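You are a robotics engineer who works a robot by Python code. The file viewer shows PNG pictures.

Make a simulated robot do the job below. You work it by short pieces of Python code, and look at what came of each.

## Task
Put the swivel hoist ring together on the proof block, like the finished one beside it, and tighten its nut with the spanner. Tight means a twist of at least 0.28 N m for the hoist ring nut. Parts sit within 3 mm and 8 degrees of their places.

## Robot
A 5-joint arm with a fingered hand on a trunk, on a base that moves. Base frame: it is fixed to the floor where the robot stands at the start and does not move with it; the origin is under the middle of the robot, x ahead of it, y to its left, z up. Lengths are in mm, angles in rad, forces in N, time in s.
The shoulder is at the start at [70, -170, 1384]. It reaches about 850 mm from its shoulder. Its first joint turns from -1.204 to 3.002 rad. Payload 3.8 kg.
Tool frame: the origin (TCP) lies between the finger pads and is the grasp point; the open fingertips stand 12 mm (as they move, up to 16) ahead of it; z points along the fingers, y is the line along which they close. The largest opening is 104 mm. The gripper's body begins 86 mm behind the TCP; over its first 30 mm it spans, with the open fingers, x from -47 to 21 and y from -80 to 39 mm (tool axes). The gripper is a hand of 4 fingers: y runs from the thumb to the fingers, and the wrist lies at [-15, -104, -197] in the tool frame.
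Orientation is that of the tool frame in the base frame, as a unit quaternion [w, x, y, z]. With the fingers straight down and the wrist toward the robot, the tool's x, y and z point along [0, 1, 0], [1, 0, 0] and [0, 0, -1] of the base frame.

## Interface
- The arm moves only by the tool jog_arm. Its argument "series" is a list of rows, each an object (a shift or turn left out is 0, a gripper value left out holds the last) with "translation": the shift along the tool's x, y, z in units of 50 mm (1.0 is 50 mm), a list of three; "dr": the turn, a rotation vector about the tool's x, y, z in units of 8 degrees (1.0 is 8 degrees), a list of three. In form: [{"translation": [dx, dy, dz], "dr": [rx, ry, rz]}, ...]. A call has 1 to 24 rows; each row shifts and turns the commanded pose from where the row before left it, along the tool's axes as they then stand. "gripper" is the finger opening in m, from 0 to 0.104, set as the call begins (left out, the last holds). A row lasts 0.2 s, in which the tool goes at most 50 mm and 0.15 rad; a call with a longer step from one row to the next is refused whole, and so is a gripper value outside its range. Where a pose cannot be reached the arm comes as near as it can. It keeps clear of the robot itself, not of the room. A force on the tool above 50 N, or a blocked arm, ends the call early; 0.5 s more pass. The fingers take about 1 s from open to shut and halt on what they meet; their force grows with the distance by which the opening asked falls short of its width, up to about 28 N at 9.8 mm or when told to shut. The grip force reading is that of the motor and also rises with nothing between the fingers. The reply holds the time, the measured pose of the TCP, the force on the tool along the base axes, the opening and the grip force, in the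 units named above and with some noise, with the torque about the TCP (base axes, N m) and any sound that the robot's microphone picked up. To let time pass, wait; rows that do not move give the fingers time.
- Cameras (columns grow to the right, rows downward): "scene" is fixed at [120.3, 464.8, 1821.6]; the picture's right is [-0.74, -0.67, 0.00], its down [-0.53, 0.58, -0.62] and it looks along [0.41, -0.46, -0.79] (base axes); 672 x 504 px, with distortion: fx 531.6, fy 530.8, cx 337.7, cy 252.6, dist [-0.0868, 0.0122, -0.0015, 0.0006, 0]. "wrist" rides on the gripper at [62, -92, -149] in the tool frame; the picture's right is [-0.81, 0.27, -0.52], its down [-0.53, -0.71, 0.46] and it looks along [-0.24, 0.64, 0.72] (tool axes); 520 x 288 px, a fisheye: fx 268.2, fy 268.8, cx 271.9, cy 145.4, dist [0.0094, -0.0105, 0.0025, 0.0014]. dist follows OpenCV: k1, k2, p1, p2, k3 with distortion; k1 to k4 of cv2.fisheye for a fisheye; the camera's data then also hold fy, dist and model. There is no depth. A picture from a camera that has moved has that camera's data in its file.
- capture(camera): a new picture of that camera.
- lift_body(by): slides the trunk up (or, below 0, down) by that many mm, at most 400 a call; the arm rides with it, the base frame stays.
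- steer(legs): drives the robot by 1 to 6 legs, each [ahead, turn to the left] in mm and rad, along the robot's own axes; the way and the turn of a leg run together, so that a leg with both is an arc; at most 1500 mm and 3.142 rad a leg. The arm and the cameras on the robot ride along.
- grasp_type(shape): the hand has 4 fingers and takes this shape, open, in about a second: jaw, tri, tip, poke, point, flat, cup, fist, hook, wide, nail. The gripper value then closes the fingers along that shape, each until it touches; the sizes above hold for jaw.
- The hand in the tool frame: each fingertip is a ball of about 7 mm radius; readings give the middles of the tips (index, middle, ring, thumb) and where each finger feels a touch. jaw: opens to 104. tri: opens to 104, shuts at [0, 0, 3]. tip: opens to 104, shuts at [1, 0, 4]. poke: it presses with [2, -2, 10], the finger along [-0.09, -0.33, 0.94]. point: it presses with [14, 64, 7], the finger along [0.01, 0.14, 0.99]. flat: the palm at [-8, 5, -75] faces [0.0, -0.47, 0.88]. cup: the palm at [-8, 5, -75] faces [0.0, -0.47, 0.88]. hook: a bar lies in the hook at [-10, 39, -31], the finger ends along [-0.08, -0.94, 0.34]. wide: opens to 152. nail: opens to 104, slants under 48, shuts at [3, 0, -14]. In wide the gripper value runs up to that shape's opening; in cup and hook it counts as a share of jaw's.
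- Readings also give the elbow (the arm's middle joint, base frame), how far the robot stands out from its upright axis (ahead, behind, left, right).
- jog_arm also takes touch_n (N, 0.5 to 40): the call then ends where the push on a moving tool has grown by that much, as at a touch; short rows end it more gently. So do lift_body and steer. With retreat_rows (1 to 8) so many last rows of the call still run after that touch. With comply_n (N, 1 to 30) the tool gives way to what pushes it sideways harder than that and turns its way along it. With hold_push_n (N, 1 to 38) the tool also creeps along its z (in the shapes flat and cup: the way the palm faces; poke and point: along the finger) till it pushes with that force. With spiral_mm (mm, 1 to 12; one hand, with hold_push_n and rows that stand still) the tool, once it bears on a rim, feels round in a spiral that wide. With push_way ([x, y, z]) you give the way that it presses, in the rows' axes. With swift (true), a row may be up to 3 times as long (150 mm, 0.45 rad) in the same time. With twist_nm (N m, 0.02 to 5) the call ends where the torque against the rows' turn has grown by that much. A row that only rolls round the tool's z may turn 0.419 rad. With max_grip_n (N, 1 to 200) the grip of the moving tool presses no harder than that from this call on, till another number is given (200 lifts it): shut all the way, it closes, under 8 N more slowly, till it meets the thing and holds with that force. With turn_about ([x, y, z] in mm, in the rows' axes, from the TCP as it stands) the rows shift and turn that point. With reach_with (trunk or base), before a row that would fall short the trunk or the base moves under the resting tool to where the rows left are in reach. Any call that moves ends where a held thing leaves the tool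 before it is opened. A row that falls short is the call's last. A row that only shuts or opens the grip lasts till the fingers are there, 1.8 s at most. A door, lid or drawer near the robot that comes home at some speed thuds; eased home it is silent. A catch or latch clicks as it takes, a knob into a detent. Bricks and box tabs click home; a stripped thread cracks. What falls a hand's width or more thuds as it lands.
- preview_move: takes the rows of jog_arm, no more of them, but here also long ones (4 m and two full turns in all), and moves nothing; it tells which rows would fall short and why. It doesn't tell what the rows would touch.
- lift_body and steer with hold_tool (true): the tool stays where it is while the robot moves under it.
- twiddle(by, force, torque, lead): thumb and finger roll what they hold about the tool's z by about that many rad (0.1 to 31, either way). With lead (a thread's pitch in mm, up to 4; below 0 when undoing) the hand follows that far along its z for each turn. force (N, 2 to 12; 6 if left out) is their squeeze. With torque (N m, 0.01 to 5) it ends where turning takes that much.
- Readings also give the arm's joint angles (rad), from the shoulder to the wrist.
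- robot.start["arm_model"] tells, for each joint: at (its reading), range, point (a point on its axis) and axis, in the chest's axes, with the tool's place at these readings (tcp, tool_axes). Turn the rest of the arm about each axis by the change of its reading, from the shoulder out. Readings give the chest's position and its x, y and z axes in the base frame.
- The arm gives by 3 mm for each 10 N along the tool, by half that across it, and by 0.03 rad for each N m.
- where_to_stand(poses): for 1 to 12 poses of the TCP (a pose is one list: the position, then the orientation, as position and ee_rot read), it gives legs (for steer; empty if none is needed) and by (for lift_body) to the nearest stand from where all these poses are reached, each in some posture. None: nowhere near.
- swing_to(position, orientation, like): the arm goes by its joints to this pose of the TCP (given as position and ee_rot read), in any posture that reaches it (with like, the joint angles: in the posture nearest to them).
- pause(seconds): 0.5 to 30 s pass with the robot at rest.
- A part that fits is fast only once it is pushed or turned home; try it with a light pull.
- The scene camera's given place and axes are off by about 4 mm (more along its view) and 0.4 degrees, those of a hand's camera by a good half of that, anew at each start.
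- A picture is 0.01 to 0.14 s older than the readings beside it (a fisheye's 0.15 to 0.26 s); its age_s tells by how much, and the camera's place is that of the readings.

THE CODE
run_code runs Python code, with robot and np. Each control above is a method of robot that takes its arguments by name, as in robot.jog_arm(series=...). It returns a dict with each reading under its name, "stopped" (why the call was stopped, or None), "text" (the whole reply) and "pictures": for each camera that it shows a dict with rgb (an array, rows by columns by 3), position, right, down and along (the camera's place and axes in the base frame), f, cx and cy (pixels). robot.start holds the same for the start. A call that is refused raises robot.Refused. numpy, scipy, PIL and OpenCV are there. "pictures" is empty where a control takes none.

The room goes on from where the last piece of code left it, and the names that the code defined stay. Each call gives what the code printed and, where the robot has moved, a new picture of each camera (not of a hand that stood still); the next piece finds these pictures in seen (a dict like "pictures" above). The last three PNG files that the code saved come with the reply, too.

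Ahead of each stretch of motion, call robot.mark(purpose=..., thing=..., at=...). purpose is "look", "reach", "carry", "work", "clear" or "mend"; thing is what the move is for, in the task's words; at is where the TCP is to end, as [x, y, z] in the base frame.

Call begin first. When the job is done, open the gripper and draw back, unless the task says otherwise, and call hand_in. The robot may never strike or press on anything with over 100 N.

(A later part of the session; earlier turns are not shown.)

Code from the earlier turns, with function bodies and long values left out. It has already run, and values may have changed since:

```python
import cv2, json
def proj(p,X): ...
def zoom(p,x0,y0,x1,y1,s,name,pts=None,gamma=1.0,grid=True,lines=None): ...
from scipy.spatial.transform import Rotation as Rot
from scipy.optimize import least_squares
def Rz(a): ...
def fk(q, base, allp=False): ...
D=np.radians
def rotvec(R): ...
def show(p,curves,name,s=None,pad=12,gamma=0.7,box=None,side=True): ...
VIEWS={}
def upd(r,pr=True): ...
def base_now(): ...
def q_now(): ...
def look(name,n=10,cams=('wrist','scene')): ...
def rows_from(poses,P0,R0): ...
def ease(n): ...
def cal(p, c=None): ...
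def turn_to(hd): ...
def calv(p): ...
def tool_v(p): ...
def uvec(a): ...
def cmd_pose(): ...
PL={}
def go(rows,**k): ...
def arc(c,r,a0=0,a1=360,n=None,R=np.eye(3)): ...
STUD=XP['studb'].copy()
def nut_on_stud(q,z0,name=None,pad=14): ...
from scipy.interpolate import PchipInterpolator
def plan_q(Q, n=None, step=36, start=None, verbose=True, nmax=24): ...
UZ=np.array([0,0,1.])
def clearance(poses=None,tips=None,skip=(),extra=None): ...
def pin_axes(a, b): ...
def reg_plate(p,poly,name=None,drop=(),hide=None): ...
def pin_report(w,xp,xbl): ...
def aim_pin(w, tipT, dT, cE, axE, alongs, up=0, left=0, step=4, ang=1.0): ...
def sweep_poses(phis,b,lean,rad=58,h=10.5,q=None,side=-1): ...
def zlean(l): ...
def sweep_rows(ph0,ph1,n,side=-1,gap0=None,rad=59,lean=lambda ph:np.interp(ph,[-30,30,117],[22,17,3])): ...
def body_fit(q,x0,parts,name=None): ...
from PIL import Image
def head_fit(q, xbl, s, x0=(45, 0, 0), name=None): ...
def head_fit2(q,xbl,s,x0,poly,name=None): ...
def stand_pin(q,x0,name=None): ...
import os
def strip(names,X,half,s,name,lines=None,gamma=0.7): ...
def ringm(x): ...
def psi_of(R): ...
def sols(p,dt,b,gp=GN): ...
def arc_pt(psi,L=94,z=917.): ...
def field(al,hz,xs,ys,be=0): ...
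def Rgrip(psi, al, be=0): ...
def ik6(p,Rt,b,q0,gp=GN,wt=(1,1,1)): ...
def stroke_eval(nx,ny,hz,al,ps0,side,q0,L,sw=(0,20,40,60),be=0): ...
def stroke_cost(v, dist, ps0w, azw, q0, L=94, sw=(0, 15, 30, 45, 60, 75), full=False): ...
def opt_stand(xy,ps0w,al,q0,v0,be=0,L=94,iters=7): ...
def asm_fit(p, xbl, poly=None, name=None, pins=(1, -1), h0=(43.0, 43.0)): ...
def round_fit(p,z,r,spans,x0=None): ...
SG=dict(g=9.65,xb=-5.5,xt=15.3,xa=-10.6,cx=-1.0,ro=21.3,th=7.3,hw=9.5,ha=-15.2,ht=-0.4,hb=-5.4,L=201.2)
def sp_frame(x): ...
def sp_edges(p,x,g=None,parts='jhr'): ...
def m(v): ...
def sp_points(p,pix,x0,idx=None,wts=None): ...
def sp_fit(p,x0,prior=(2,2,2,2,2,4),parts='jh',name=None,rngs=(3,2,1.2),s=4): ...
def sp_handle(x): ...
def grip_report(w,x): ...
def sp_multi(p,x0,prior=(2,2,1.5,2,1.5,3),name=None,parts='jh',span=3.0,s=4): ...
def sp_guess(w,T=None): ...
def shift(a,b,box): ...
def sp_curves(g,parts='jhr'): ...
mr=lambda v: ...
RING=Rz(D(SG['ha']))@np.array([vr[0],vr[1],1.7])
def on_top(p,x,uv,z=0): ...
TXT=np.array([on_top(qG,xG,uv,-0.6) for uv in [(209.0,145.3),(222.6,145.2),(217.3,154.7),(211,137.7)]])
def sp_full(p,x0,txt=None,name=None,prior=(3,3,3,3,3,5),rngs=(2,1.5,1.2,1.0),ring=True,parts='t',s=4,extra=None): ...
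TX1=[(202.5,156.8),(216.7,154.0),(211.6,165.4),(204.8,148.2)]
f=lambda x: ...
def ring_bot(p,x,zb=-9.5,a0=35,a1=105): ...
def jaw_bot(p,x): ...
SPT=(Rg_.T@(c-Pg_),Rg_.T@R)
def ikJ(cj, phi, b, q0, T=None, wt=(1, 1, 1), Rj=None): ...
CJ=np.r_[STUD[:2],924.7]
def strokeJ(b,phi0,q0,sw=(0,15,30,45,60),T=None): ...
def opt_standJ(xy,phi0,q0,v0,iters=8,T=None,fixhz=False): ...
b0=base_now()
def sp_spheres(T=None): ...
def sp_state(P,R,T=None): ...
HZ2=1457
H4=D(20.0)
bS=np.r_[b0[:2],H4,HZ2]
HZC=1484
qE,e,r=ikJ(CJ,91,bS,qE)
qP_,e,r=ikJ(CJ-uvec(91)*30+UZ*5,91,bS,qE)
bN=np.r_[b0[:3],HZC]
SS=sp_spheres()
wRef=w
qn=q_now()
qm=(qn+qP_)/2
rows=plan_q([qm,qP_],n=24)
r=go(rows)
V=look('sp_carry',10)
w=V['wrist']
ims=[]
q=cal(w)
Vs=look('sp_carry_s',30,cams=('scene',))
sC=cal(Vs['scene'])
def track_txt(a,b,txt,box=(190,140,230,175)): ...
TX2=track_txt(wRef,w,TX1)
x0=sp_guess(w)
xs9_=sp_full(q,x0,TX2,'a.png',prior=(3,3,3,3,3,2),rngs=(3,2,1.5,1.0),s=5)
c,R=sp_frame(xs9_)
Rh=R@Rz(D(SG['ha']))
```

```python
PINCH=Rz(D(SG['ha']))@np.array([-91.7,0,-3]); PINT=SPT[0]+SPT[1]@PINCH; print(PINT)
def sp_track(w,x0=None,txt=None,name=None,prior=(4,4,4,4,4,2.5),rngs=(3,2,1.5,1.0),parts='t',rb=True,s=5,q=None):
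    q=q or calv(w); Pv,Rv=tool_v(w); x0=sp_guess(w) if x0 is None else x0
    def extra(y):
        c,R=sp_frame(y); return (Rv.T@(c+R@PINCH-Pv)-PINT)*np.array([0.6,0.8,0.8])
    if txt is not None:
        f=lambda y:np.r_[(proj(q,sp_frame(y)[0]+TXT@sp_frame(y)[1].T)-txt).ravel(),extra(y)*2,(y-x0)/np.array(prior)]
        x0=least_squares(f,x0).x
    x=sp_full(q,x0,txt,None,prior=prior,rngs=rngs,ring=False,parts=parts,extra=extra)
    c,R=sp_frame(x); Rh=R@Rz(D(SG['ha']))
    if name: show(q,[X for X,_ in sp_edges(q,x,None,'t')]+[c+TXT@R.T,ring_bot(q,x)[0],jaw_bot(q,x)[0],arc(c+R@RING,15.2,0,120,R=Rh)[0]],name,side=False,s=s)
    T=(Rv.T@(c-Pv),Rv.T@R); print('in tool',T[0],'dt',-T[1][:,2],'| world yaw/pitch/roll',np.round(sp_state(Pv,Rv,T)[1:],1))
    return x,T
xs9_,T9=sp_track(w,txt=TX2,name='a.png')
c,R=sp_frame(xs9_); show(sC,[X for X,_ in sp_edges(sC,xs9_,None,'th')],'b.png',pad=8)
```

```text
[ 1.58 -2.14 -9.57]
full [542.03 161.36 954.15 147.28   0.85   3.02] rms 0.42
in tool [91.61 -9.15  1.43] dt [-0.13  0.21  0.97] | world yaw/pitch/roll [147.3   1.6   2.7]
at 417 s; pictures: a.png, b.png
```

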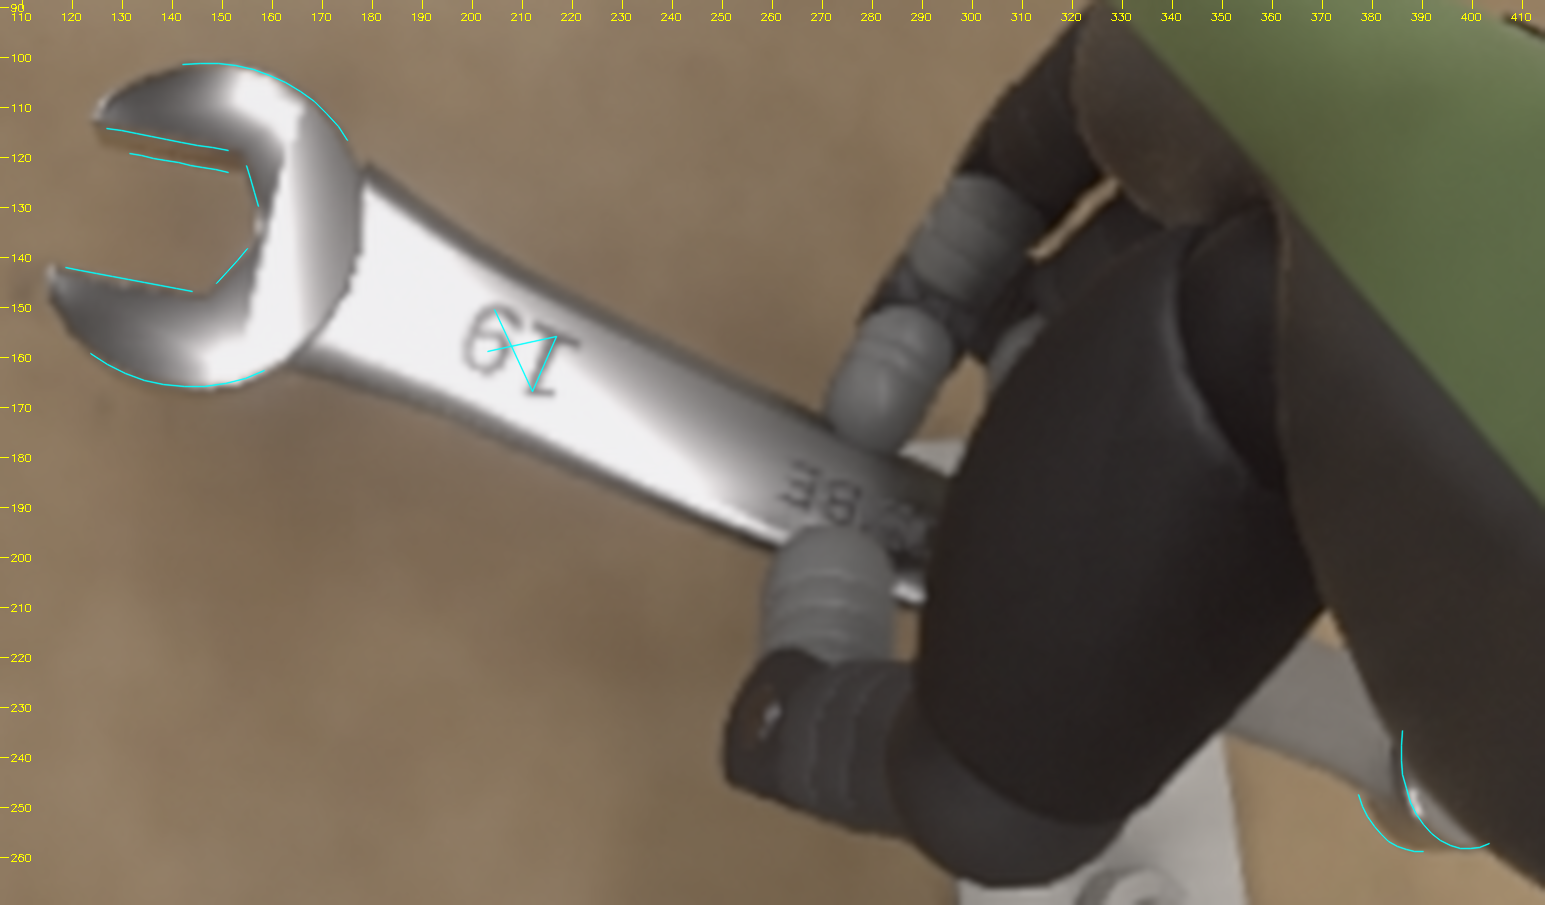

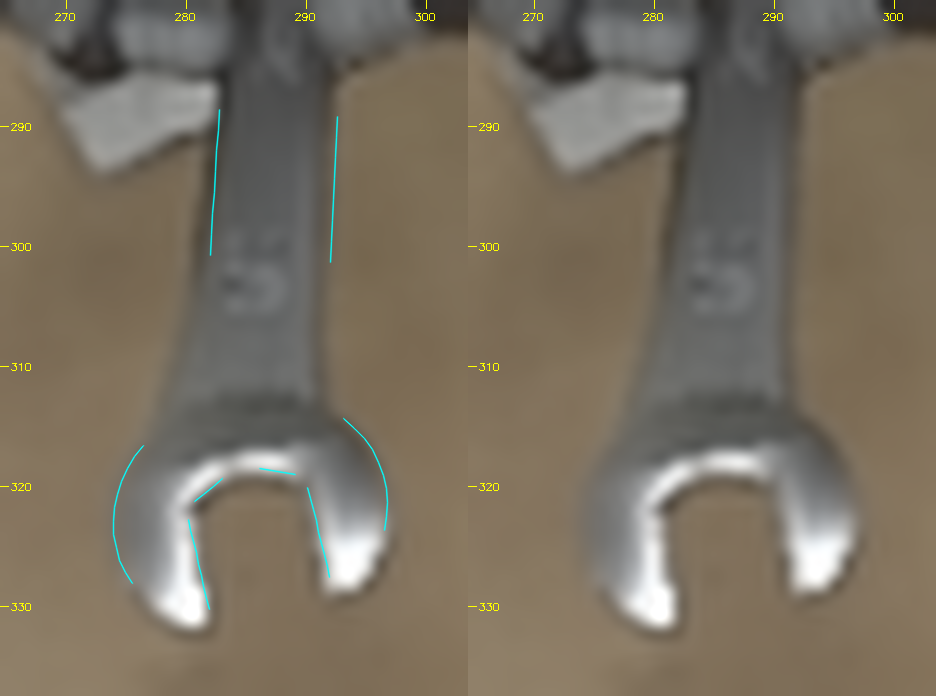

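```python
SPT=T9; SS=sp_spheres(); wRef=w; TXr=TX2; b0=base_now()
for h in (18,19,20,21):
    o=strokeJ(np.r_[b0[:2],D(h),HZ2],91,qE,sw=(0,20,40,60)); qq,e,r=ikJ(CJ-uvec(91)*28,91,np.r_[b0[:2],D(h),HZ2],qE); print(h,[k[2].round(1).tolist() for k in o],o[0][0],'back',qq,r.round(1))
clearance([fk(q_now(),np.r_[b0[:2],D(h),b0[3]]) for h in np.linspace(74,17,15)],extra=SS)
r=turn_to(D(19.7))
upd(robot.pause(seconds=0.5),pr=False)
V=look('sp_over',12); w=V['wrist']
Image.fromarray(w['rgb']).resize((1560,864),Image.BICUBIC).save('w.png')
```

```text
18 [[-2.2, 0.6, -0.5], [0.6, 0.0, 0.1], [2.4, 0.3, 0.2], [4.4, 0.9, 0.5]] [-1.    1.01  1.91 -0.55  1.65] back [-1.05  1.1   1.84 -0.46  1.75] [-0.8  0.2 -0.2]
19 [[-1.3, 0.3, -0.3], [1.1, 0.1, 0.1], [2.6, 0.4, 0.2], [4.2, 1.0, 0.4]] [-1.02  1.03  1.9  -0.54  1.69] back [-1.08  1.13  1.83 -0.44  1.79] [ 0.3 -0.1  0. ]
20 [[-0.3, 0.1, -0.1], [1.7, 0.2, 0.1], [2.8, 0.5, 0.2], [4.1, 1.1, 0.3]] [-1.05  1.05  1.9  -0.53  1.73] back [-1.1   1.15  1.83 -0.43  1.83] [ 1.4 -0.3  0.2]
21 [[0.6, -0.1, 0.1], [2.3, 0.3, 0.1], [3.0, 0.7, 0.1], [4.0, 1.2, 0.3]] [-1.07  1.08  1.89 -0.52  1.77] back [-1.13  1.17  1.82 -0.42  1.87] [ 2.5 -0.6  0.4]
  clear ['58holder26', '58peg26', '64peg24', '68plate26', '66plate26', '61ref26', '61ref26', '55bail23', '48bail22', '45bail21', '36eyes27', '24nut27', '17nut27', '21nut30', '32nut30']
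t 419.4 P [ 437.9 -314.1  944. ] yaw -17.0 z [-0.21  0.17 -0.96] F [-0.3 -0.4 -2.1] T [-0.02  0.    0.04] w 11.5 gf 9.5 stop None
   q [-1.14  1.22  1.83 -0.43  1.87] chest [ 125.8   50.1 1483.1] hd 19.8 tips [[2.7, 14.0, -12.2], [-9.0, -3.2, -57.3], [-25.6, -4.2, -65.4], [2.1, -14.4, -14.8]]
   >> touch: [[2.6, 9.4, -7.5], -, -, [-0.7, -9.0, -7.5]]
at 420 s; pictures: scene, wrist, w.png
```

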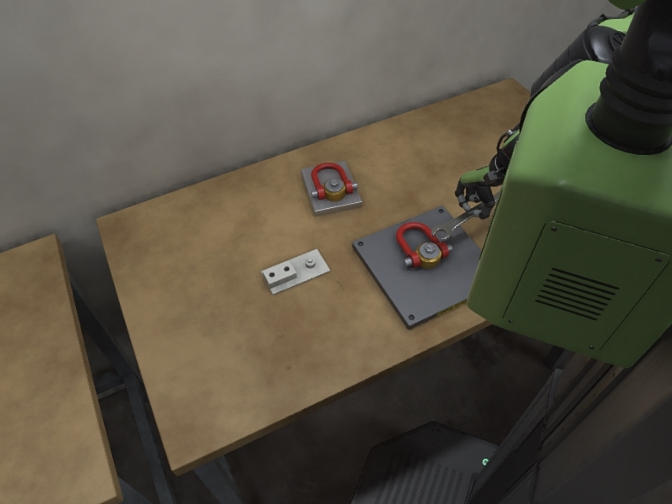

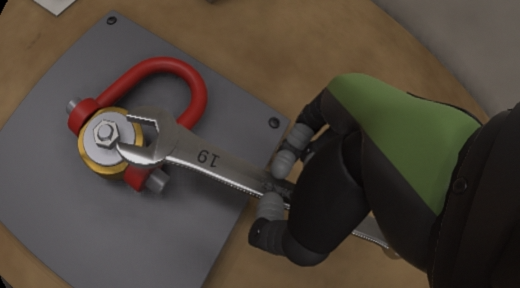

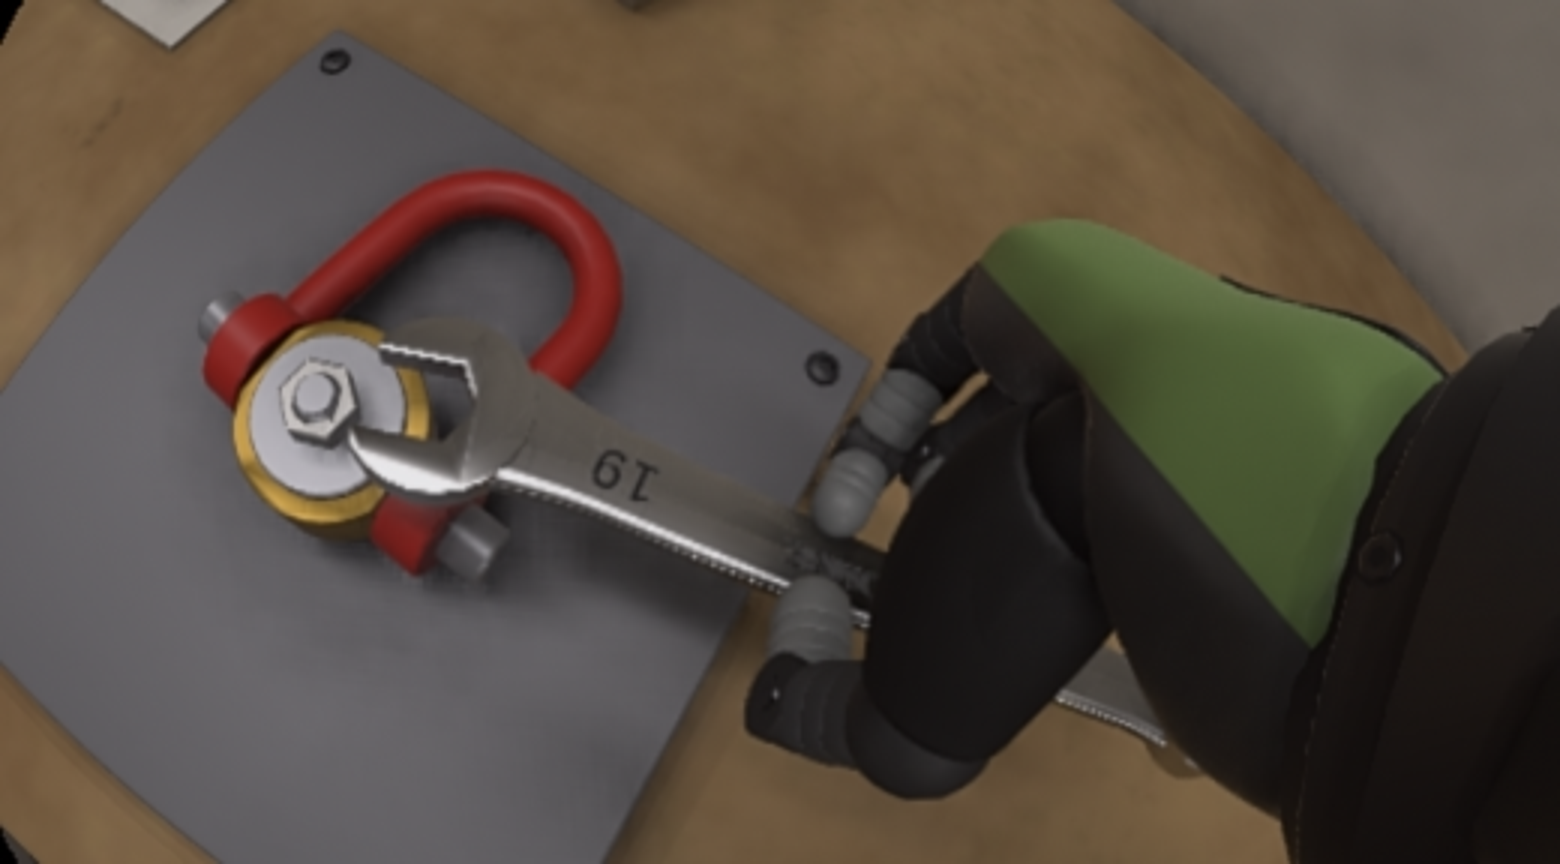

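```python
HP11=np.array([[108,138],[122,108],[150,100],[178,115],[215,142],[268,168],[275,150],[300,105],[325,75],[350,65],[520,100],[520,288],[420,288],[385,262],[350,238],[320,272],[280,270],[243,245],[252,203],[165,168],[130,172]],np.float32)
q=reg_plate(w,HP11,hide=1)
TX3=track_txt(wRef,w,TXr,box=(192,142,228,175))
PINT=np.array([1.2,-0.8,-8.8])
x0=sp_guess(w)+[0,0,0,0,-2,10]
xsA,TA=sp_track(w,x0,txt=TX3,name='a.png',prior=(4,4,4,4,4,8),parts='j')
Vs=look('sp_over_s',30,cams=('scene',)); sC=cal(Vs['scene'])
show(sC,[X for X,_ in sp_edges(sC,xsA,None,'th')],'b.png',pad=10)
print(nut_on_stud(q,916.2,'c.png'))
```

```text
fit [-0.26 -2.26 -1.73  0.38 -0.54 -0.21] rms 0.45 px n 102
txt 0.87 0.9 [-1.25 -0.56]
full [ 459.63 -222.97  950.63   92.3     2.27    9.29] rms 0.40
in tool [91.96 -6.42  6.5 ] dt [-0.19  0.11  0.97] | world yaw/pitch/roll [92.3  4.5  8.4]
[(np.float32(12.4), [915.8, 1.9, -0.1, 0.8]), (np.float32(11.6), [915.9, 1.7, -0.1, 0.8]), (np.float32(11.1), [916.0, 60.3, -0.1, 0.7]), (np.float32(6.5), [917.0, 33.0, -0.1, 0.0])]
[915.85   1.94  -0.06   0.78]
at 420 s; pictures: a.png, b.png, c.png
```

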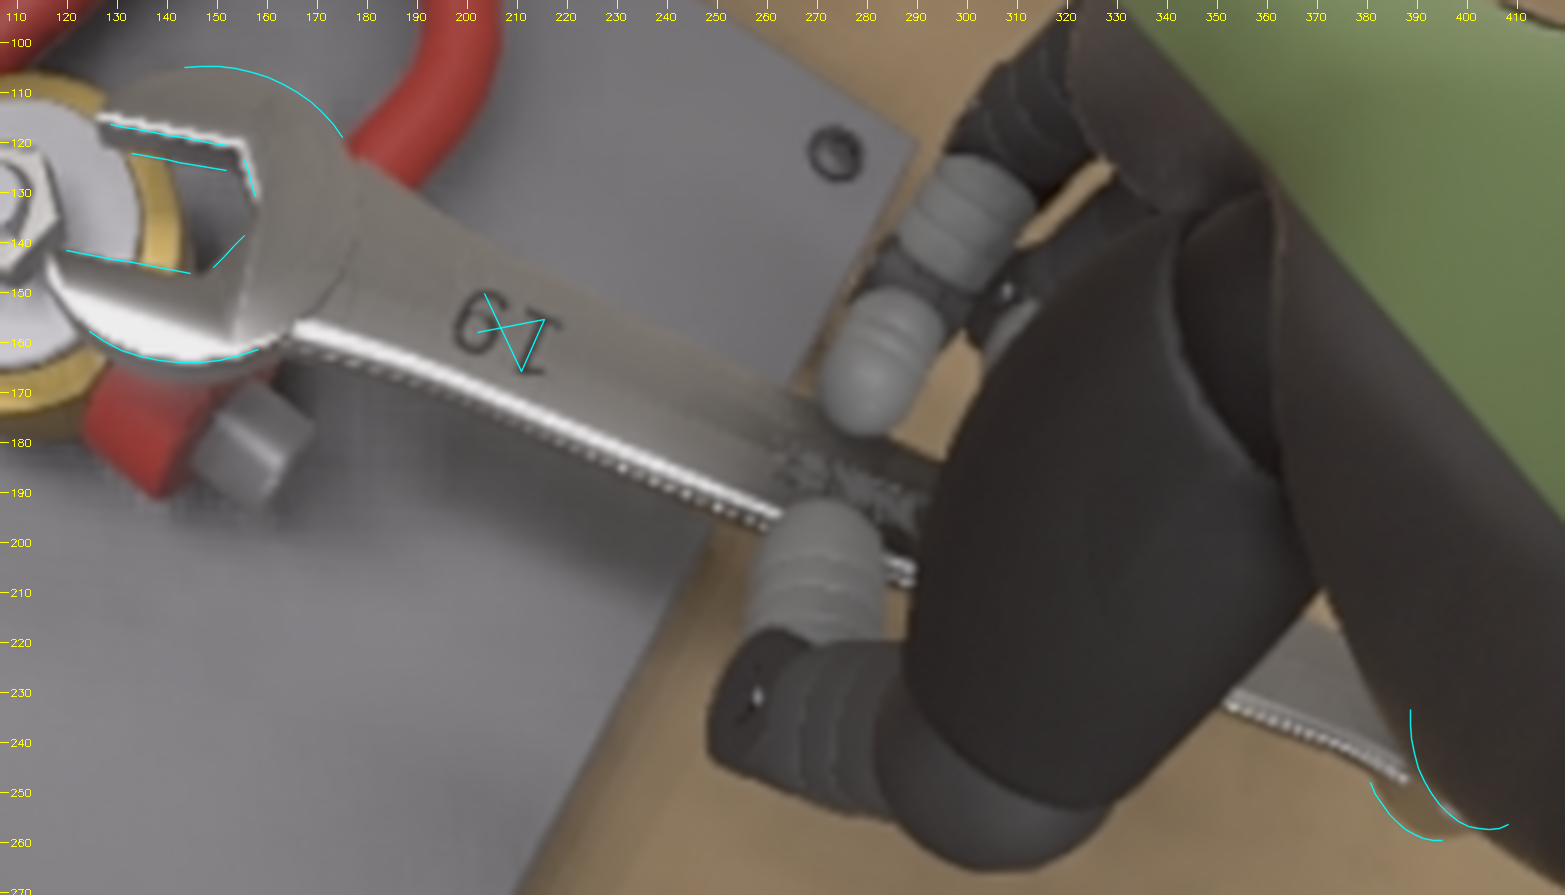

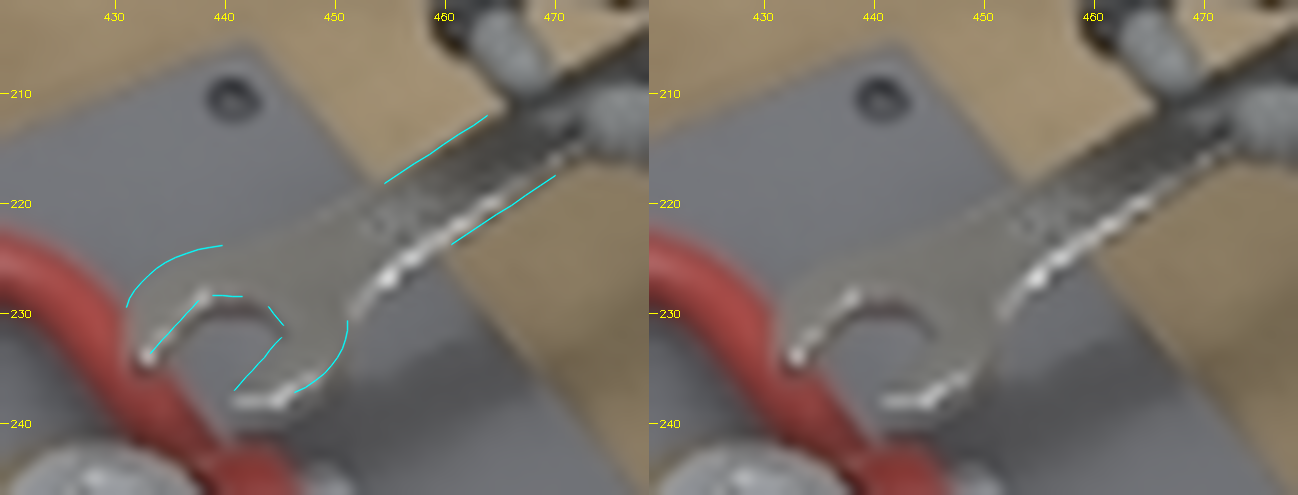

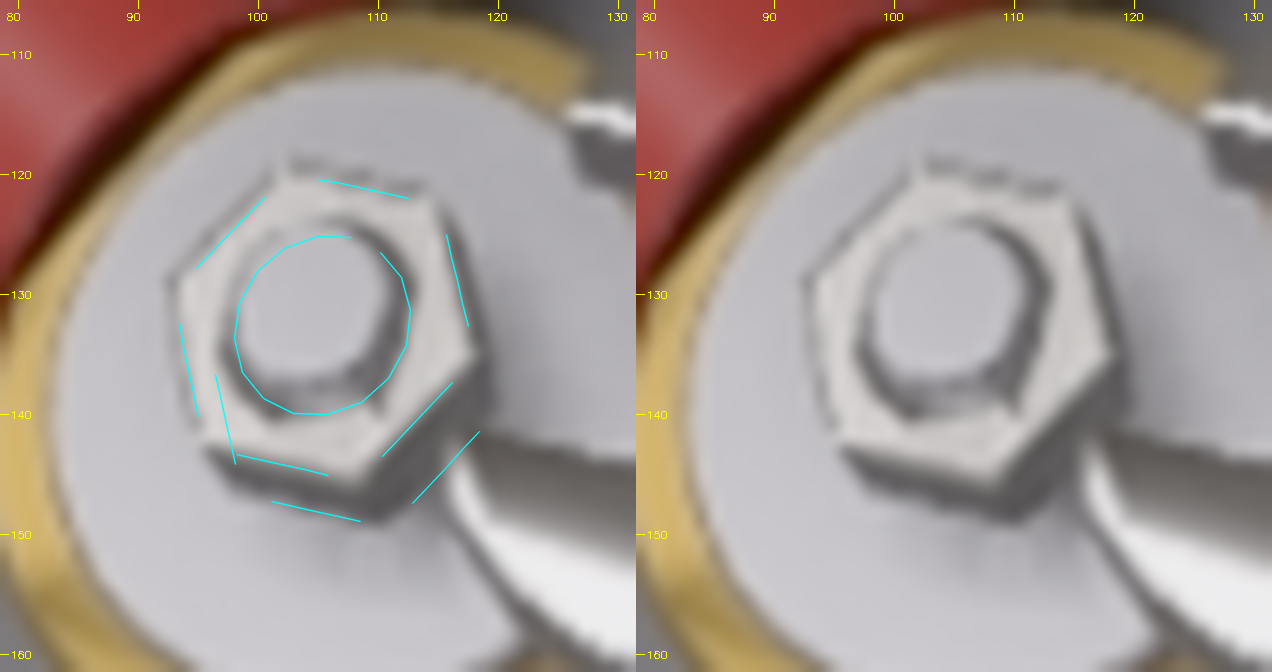

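```python
SPT=TA; SS=sp_spheres(); wRef=w; TXr=TX3; b0=base_now(); PHI=91.5
for hz in (1457,1470,1483):
    for h in (14,17,19.8):
        o=strokeJ(np.r_[b0[:2],D(h),hz],PHI,qE,sw=(0,20,40,60)); qq,e,r=ikJ(CJ-uvec(PHI)*28,PHI,np.r_[b0[:2],D(h),hz],qE); print(hz,h,[k[2].round(1).tolist() for k in o],o[0][0],'back',r.round(1))
```

```text
1457 14 [[-0.3, 0.1, -0.1], [4.5, -0.3, 0.9], [7.8, 0.5, 1.3], [10.9, 1.5, 1.8]] [-0.93  0.96  1.88 -0.47  1.52] back [ 0.7 -0.3  0.2]
1457 17 [[2.6, -0.9, 0.8], [6.5, 0.2, 0.8], [8.4, 1.2, 0.9], [10.5, 2.2, 1.3]] [-0.99  1.02  1.87 -0.44  1.64] back [ 3.8 -1.6  1.2]
1457 19.8 [[5.6, -1.6, 1.5], [8.4, 1.1, 0.4], [9.0, 2.1, 0.5], [10.1, 2.8, 0.8]] [-1.06  1.09  1.85 -0.41  1.75] back [ 6.8 -3.1  2.2]
1470 14 [[-1.2, 0.6, -0.5], [4.1, -0.6, 1.0], [8.1, 0.1, 1.5], [11.4, 1.3, 1.9]] [-0.89  0.88  1.84 -0.45  1.45] back [-0.7  0.3 -0.3]
1470 17 [[1.2, -0.5, 0.4], [6.0, -0.3, 1.0], [8.7, 0.9, 1.1], [11.1, 2.1, 1.4]] [-0.95  0.94  1.83 -0.42  1.55] back [ 2.  -0.9  0.7]
1470 19.8 [[3.7, -1.3, 1.1], [7.7, 0.3, 0.8], [9.3, 1.7, 0.7], [10.7, 2.7, 0.9]] [-1.    0.99  1.81 -0.4   1.65] back [ 4.6 -2.   1.5]
1483 14 [[-1.9, 1.0, -0.9], [3.8, -0.8, 1.0], [8.3, -0.2, 1.7], [11.9, 1.2, 2.1]] [-0.85  0.82  1.8  -0.44  1.38] back [-1.7  0.9 -0.7]
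1483 17 [[0.2, -0.1, 0.1], [5.5, -0.6, 1.2], [9.0, 0.5, 1.4], [11.6, 2.0, 1.5]] [-0.91  0.87  1.78 -0.41  1.48] back [ 0.6 -0.3  0.3]
1483 19.8 [[2.4, -1.0, 0.8], [7.2, -0.3, 1.1], [9.6, 1.3, 1.0], [11.3, 2.6, 1.0]] [-0.96  0.91  1.77 -0.38  1.57] back [ 2.9 -1.3  1.1]
at 420 s; pictures: none, as the robot has not moved
```

```python
def planJ(W,w,n=None,step=6,rstep=2.0,wt=(1,1,1.5),T=None,r=6,verbose=True,offs=None):
    # W: list of (jaw centre, yaw); seen pose from view w
    T=T or SPT; Pc,Rc=cmd_pose(); b=base_now()
    if offs is None:
        Pv,Rv=tool_v(w); offs=((Pc+Rc@T[0])-(Pv+Rv@T[0]),Rc@Rv.T)
    off,dR=offs; PL['offs']=offs
    c0=Pc+Rc@T[0]-off; R0=dR.T@Rc@T[1]; ph0=np.degrees(np.arctan2(R0[1,0],R0[0,0])); tilt0=rotvec(Rz(D(ph0)).T@R0)
    pts=[c0]+[np.array(a,float) for a,_ in W]; phs=[ph0]+[p for _,p in W]
    seg_=np.array([max(np.linalg.norm(pts[i+1]-pts[i])/step,abs(phs[i+1]-phs[i])/rstep,1e-3) for i in range(len(W))]); s=np.r_[0,np.cumsum(seg_)]
    n=n or int(min(24,max(3,np.ceil(s[-1]*1.3)))); q=q_now(); poses=[]; res=[]; qs=[]
    for f in ease(n):
        t=f*s[-1]; c=np.array([np.interp(t,s,[p[k] for p in pts]) for k in range(3)]); ph=np.interp(t,s,phs); g=max(0,1-t/s[1])
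        Rj=dR@Rz(D(ph))@Rot.from_rotvec(tilt0*g).as_matrix()
        q,e,r_=ikJ(c+off,ph,b,q,T,wt,Rj); poses.append(fk(q,b)); res.append(r_); qs.append(q)
    PL['poses']=poses; PL['qs']=qs; rows=rows_from(poses,Pc,Rc)
    if verbose: print('off',off,'rot',np.degrees(rotvec(dR)).round(2),'rows',n,'max step %.1f mm %.3f rad'%(max(np.linalg.norm(x['translation']) for x in rows)*50,max(np.linalg.norm(x['dr']) for x in rows)*D(8)),'end res',res[-1].round(1),'err %.2f'%e,q)
    return rows
NC=np.r_[STUD[:2]+[-0.1,0.5],925.0]
rows=planJ([(NC-uvec(PHI)*30+UZ*10,PHI),(NC-uvec(PHI)*29+UZ*0.8,PHI)],w,step=4)
clearance(extra=SS)
r=go(rows,touch_n=3)
upd(robot.pause(seconds=0.5),pr=False)
V=look('sp_near',12); w=V['wrist']; sC=cal(V['scene'])
Image.fromarray(w['rgb']).resize((1560,864),Image.BICUBIC).save('w.png')
```

```text
off [ 0.86 -0.4  -1.48] rot [ 0.04 -0.03 -0.09] rows 9 max step 5.8 mm 0.027 rad end res [ 3.1 -1.4  0.5] err 0.07 [-0.99  0.97  1.69 -0.29  1.64]
  clear ['15nut30', '14nut30', '11nut30', '10nut30', '8nut30', '6body28', '3body28', '1body28', '-0body28']
t 422.7 P [ 440.6 -306.6  912.5] yaw -16.2 z [-0.11  0.24 -0.97] F [-0.2 -0.8 -1.3] T [0.02 0.01 0.  ] w 10.9 gf 9.1 stop None
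   q [-0.99  0.97  1.69 -0.29  1.64] chest [ 126.    50.3 1482.7] hd 19.8 tips [[2.8, 12.1, -13.9], [-9.0, -3.2, -57.3], [-25.6, -4.2, -65.4], [1.7, -15.9, -14.3]]
   >> touch: [[2.7, 8.6, -10.8], -, -, [0.7, -10.8, -5.8]]
   >> joints allow a turn about the tool's z of: [0.0, -0.175]
at 423 s; pictures: scene, wrist, w.png
```

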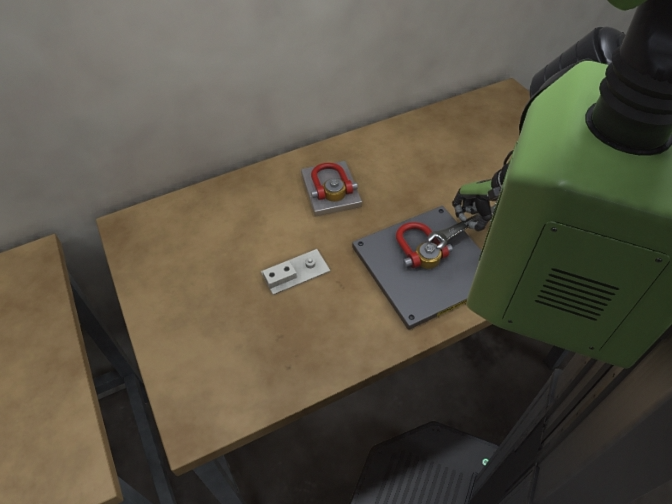

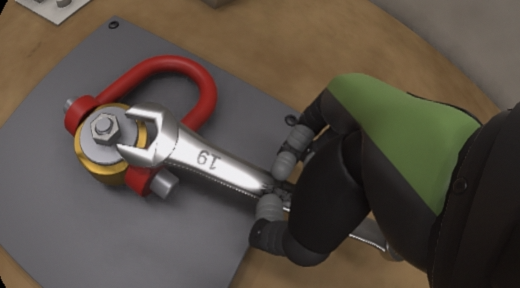

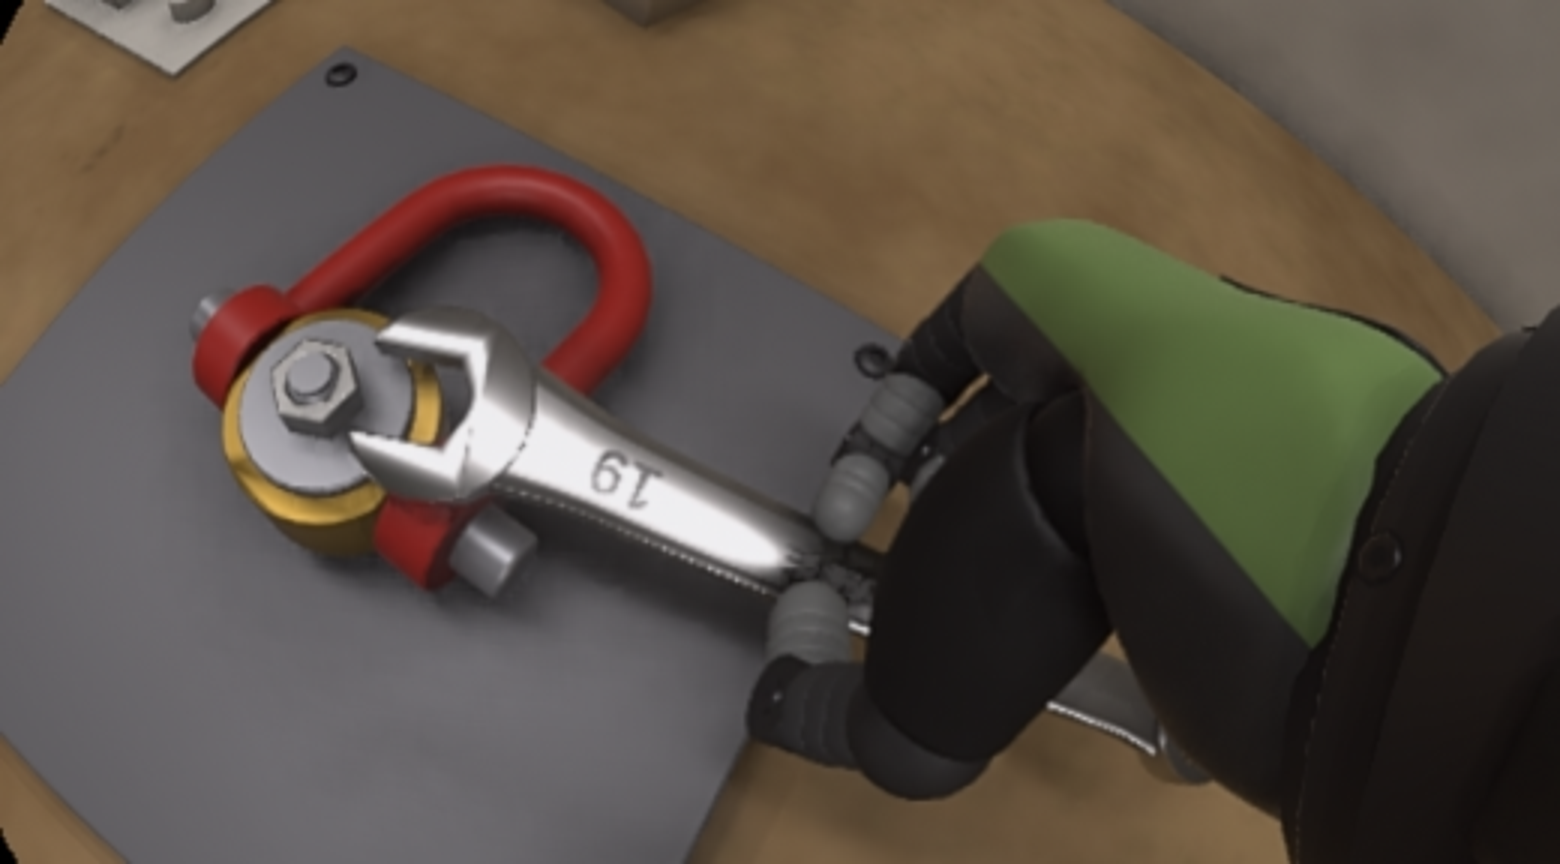

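```python
L=look('sp_near2',n=12); w=L['wrist']; sA=L['scene']
r=robot.capture(camera='wrist'); print(r['text'])
q=reg_plate(w,HP11,hide=1)
TX=track_txt(wRef,w,TXr,box=(192,142,228,175))
PINT=np.array([1.58,-2.14,-9.57])
x0=sp_guess(w); print(x0)
x,T=sp_track(w,x0,txt=TX,prior=(4,4,4,4,4,8),parts='t',name='a.png',q=q)
print(x)
from PIL import Image
Image.fromarray(w['rgb']).resize((1560,864),Image.LANCZOS).save('b.png')
```

```text
taken
fit [ 0.32 -0.39 -1.37  0.58 -0.32 -0.89] rms 0.30 px n 77
txt 0.78 0.8 [-0.28  1.35]
[ 462.37 -217.01  925.34   91.71   -1.22    3.06]
full [ 461.02 -217.    926.85   91.03    1.9   -10.7 ] rms 0.38
in tool [91.86 -7.95  5.19] dt [-0.16  0.35  0.92] | world yaw/pitch/roll [ 91.   -0.8 -10.8]
[ 461.02 -217.    926.85   91.03    1.9   -10.7 ]
at 423 s; pictures: a.png, b.png
```

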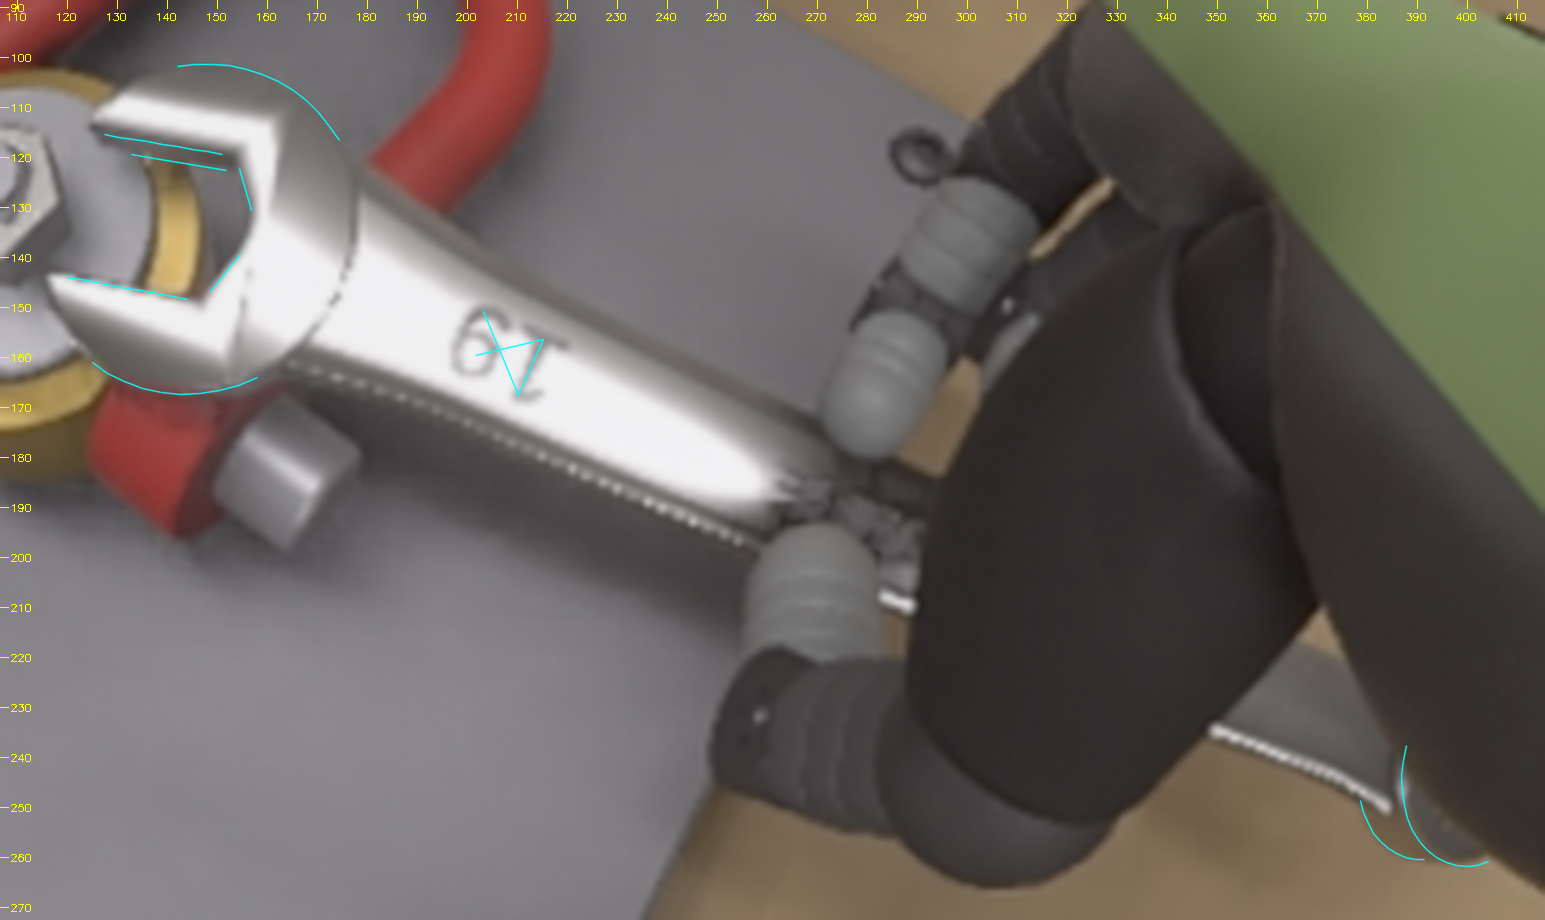

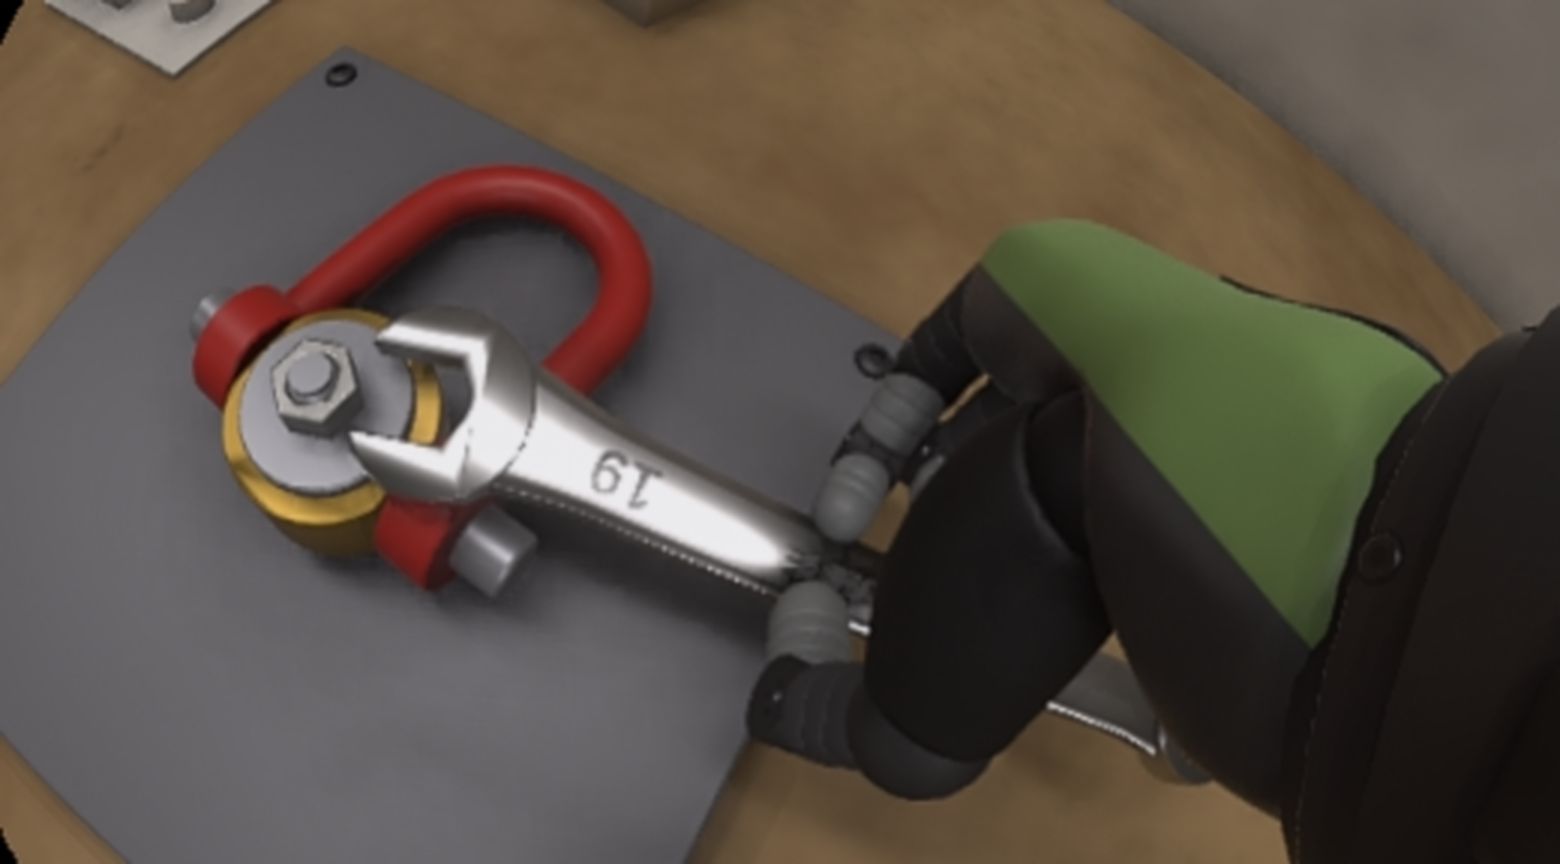

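```python
for rl in (-14,-11,-8,-5,-2,1):
    xx=np.array([461.0,-217,926.5,91.0,0.0+rl*-0.2,rl])
    print('roll',rl)
    xr,Tr=sp_track(w,xx,txt=TX,prior=(4,4,4,4,4,0.05),parts='t',q=q,rngs=(1.5,1.2,1.0))
Image.fromarray(sA['rgb']).save('c.png')
```

```text
roll -14
full [ 461.52 -216.86  925.5    90.46    3.56  -14.  ] rms 0.38
in tool [91.88 -7.29  6.47] dt [-0.17  0.41  0.9 ] | world yaw/pitch/roll [ 90.5  -0.  -14.4]
roll -11
full [ 461.11 -216.98  926.61   90.94    2.16  -11.  ] rms 0.31
in tool [91.86 -7.83  5.41] dt [-0.16  0.36  0.92] | world yaw/pitch/roll [ 90.9  -0.6 -11.2]
roll -8
full [ 460.68 -217.06  927.71   91.4     0.78   -8.  ] rms 0.34
in tool [91.86 -8.41  4.37] dt [-0.16  0.3   0.94] | world yaw/pitch/roll [91.4 -1.2 -7.9]
roll -5
full [ 460.68 -216.94  927.08   91.71    0.41   -5.  ] rms 0.37
in tool [91.85 -8.33  5.01] dt [-0.17  0.25  0.95] | world yaw/pitch/roll [91.7 -0.8 -4.9]
roll -2
full [ 460.86 -216.78  925.72   91.97    0.55   -2.  ] rms 0.41
in tool [91.79 -7.98  6.35] dt [-0.19  0.21  0.96] | world yaw/pitch/roll [92.   0.  -2.1]
roll 1
full [ 460.47 -216.86  926.4    92.26   -0.46    1.  ] rms 0.38
in tool [91.73 -8.44  5.71] dt [-0.19  0.15  0.97] | world yaw/pitch/roll [92.3 -0.2  1.1]
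at 423 s; pictures: c.png
```

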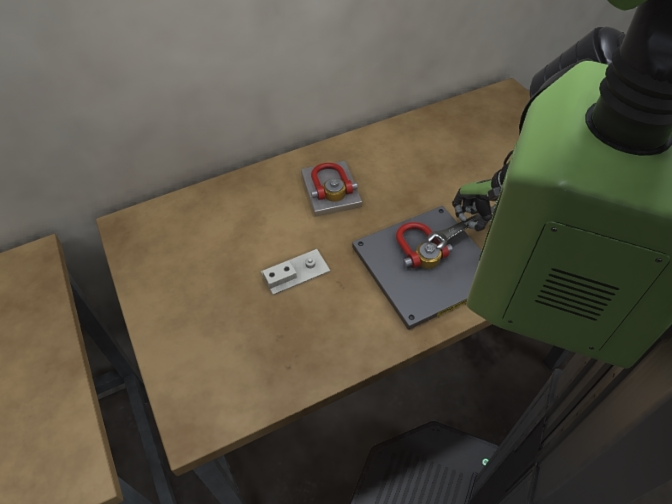

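```python
zoom(w,90,90,190,180,14,'a.png',gamma=0.8)
zoom(sA,415,205,490,275,16,'b.png',gamma=0.8)
print([k for k in VIEWS.keys()][-25:])
```

```text
['p1d', 'sp_turn', 'sp_pre', 'sp_at', 'sp_grip', 'sp_lift', 'sp_back', 'sp_hi', 'sp2_pre', 'sp2_at', 'sp2_grip', 'sp2_lift', 'sp3_pre', 'sp3_grip', 'sp3_lift', 'sp3_lift2', 'sp3_f9', 'sp3_lift3', 'sp3_lift4', 'sp_carry', 'sp_carry_s', 'sp_over', 'sp_over_s', 'sp_near', 'sp_near2']
at 423 s; pictures: a.png, b.png
```

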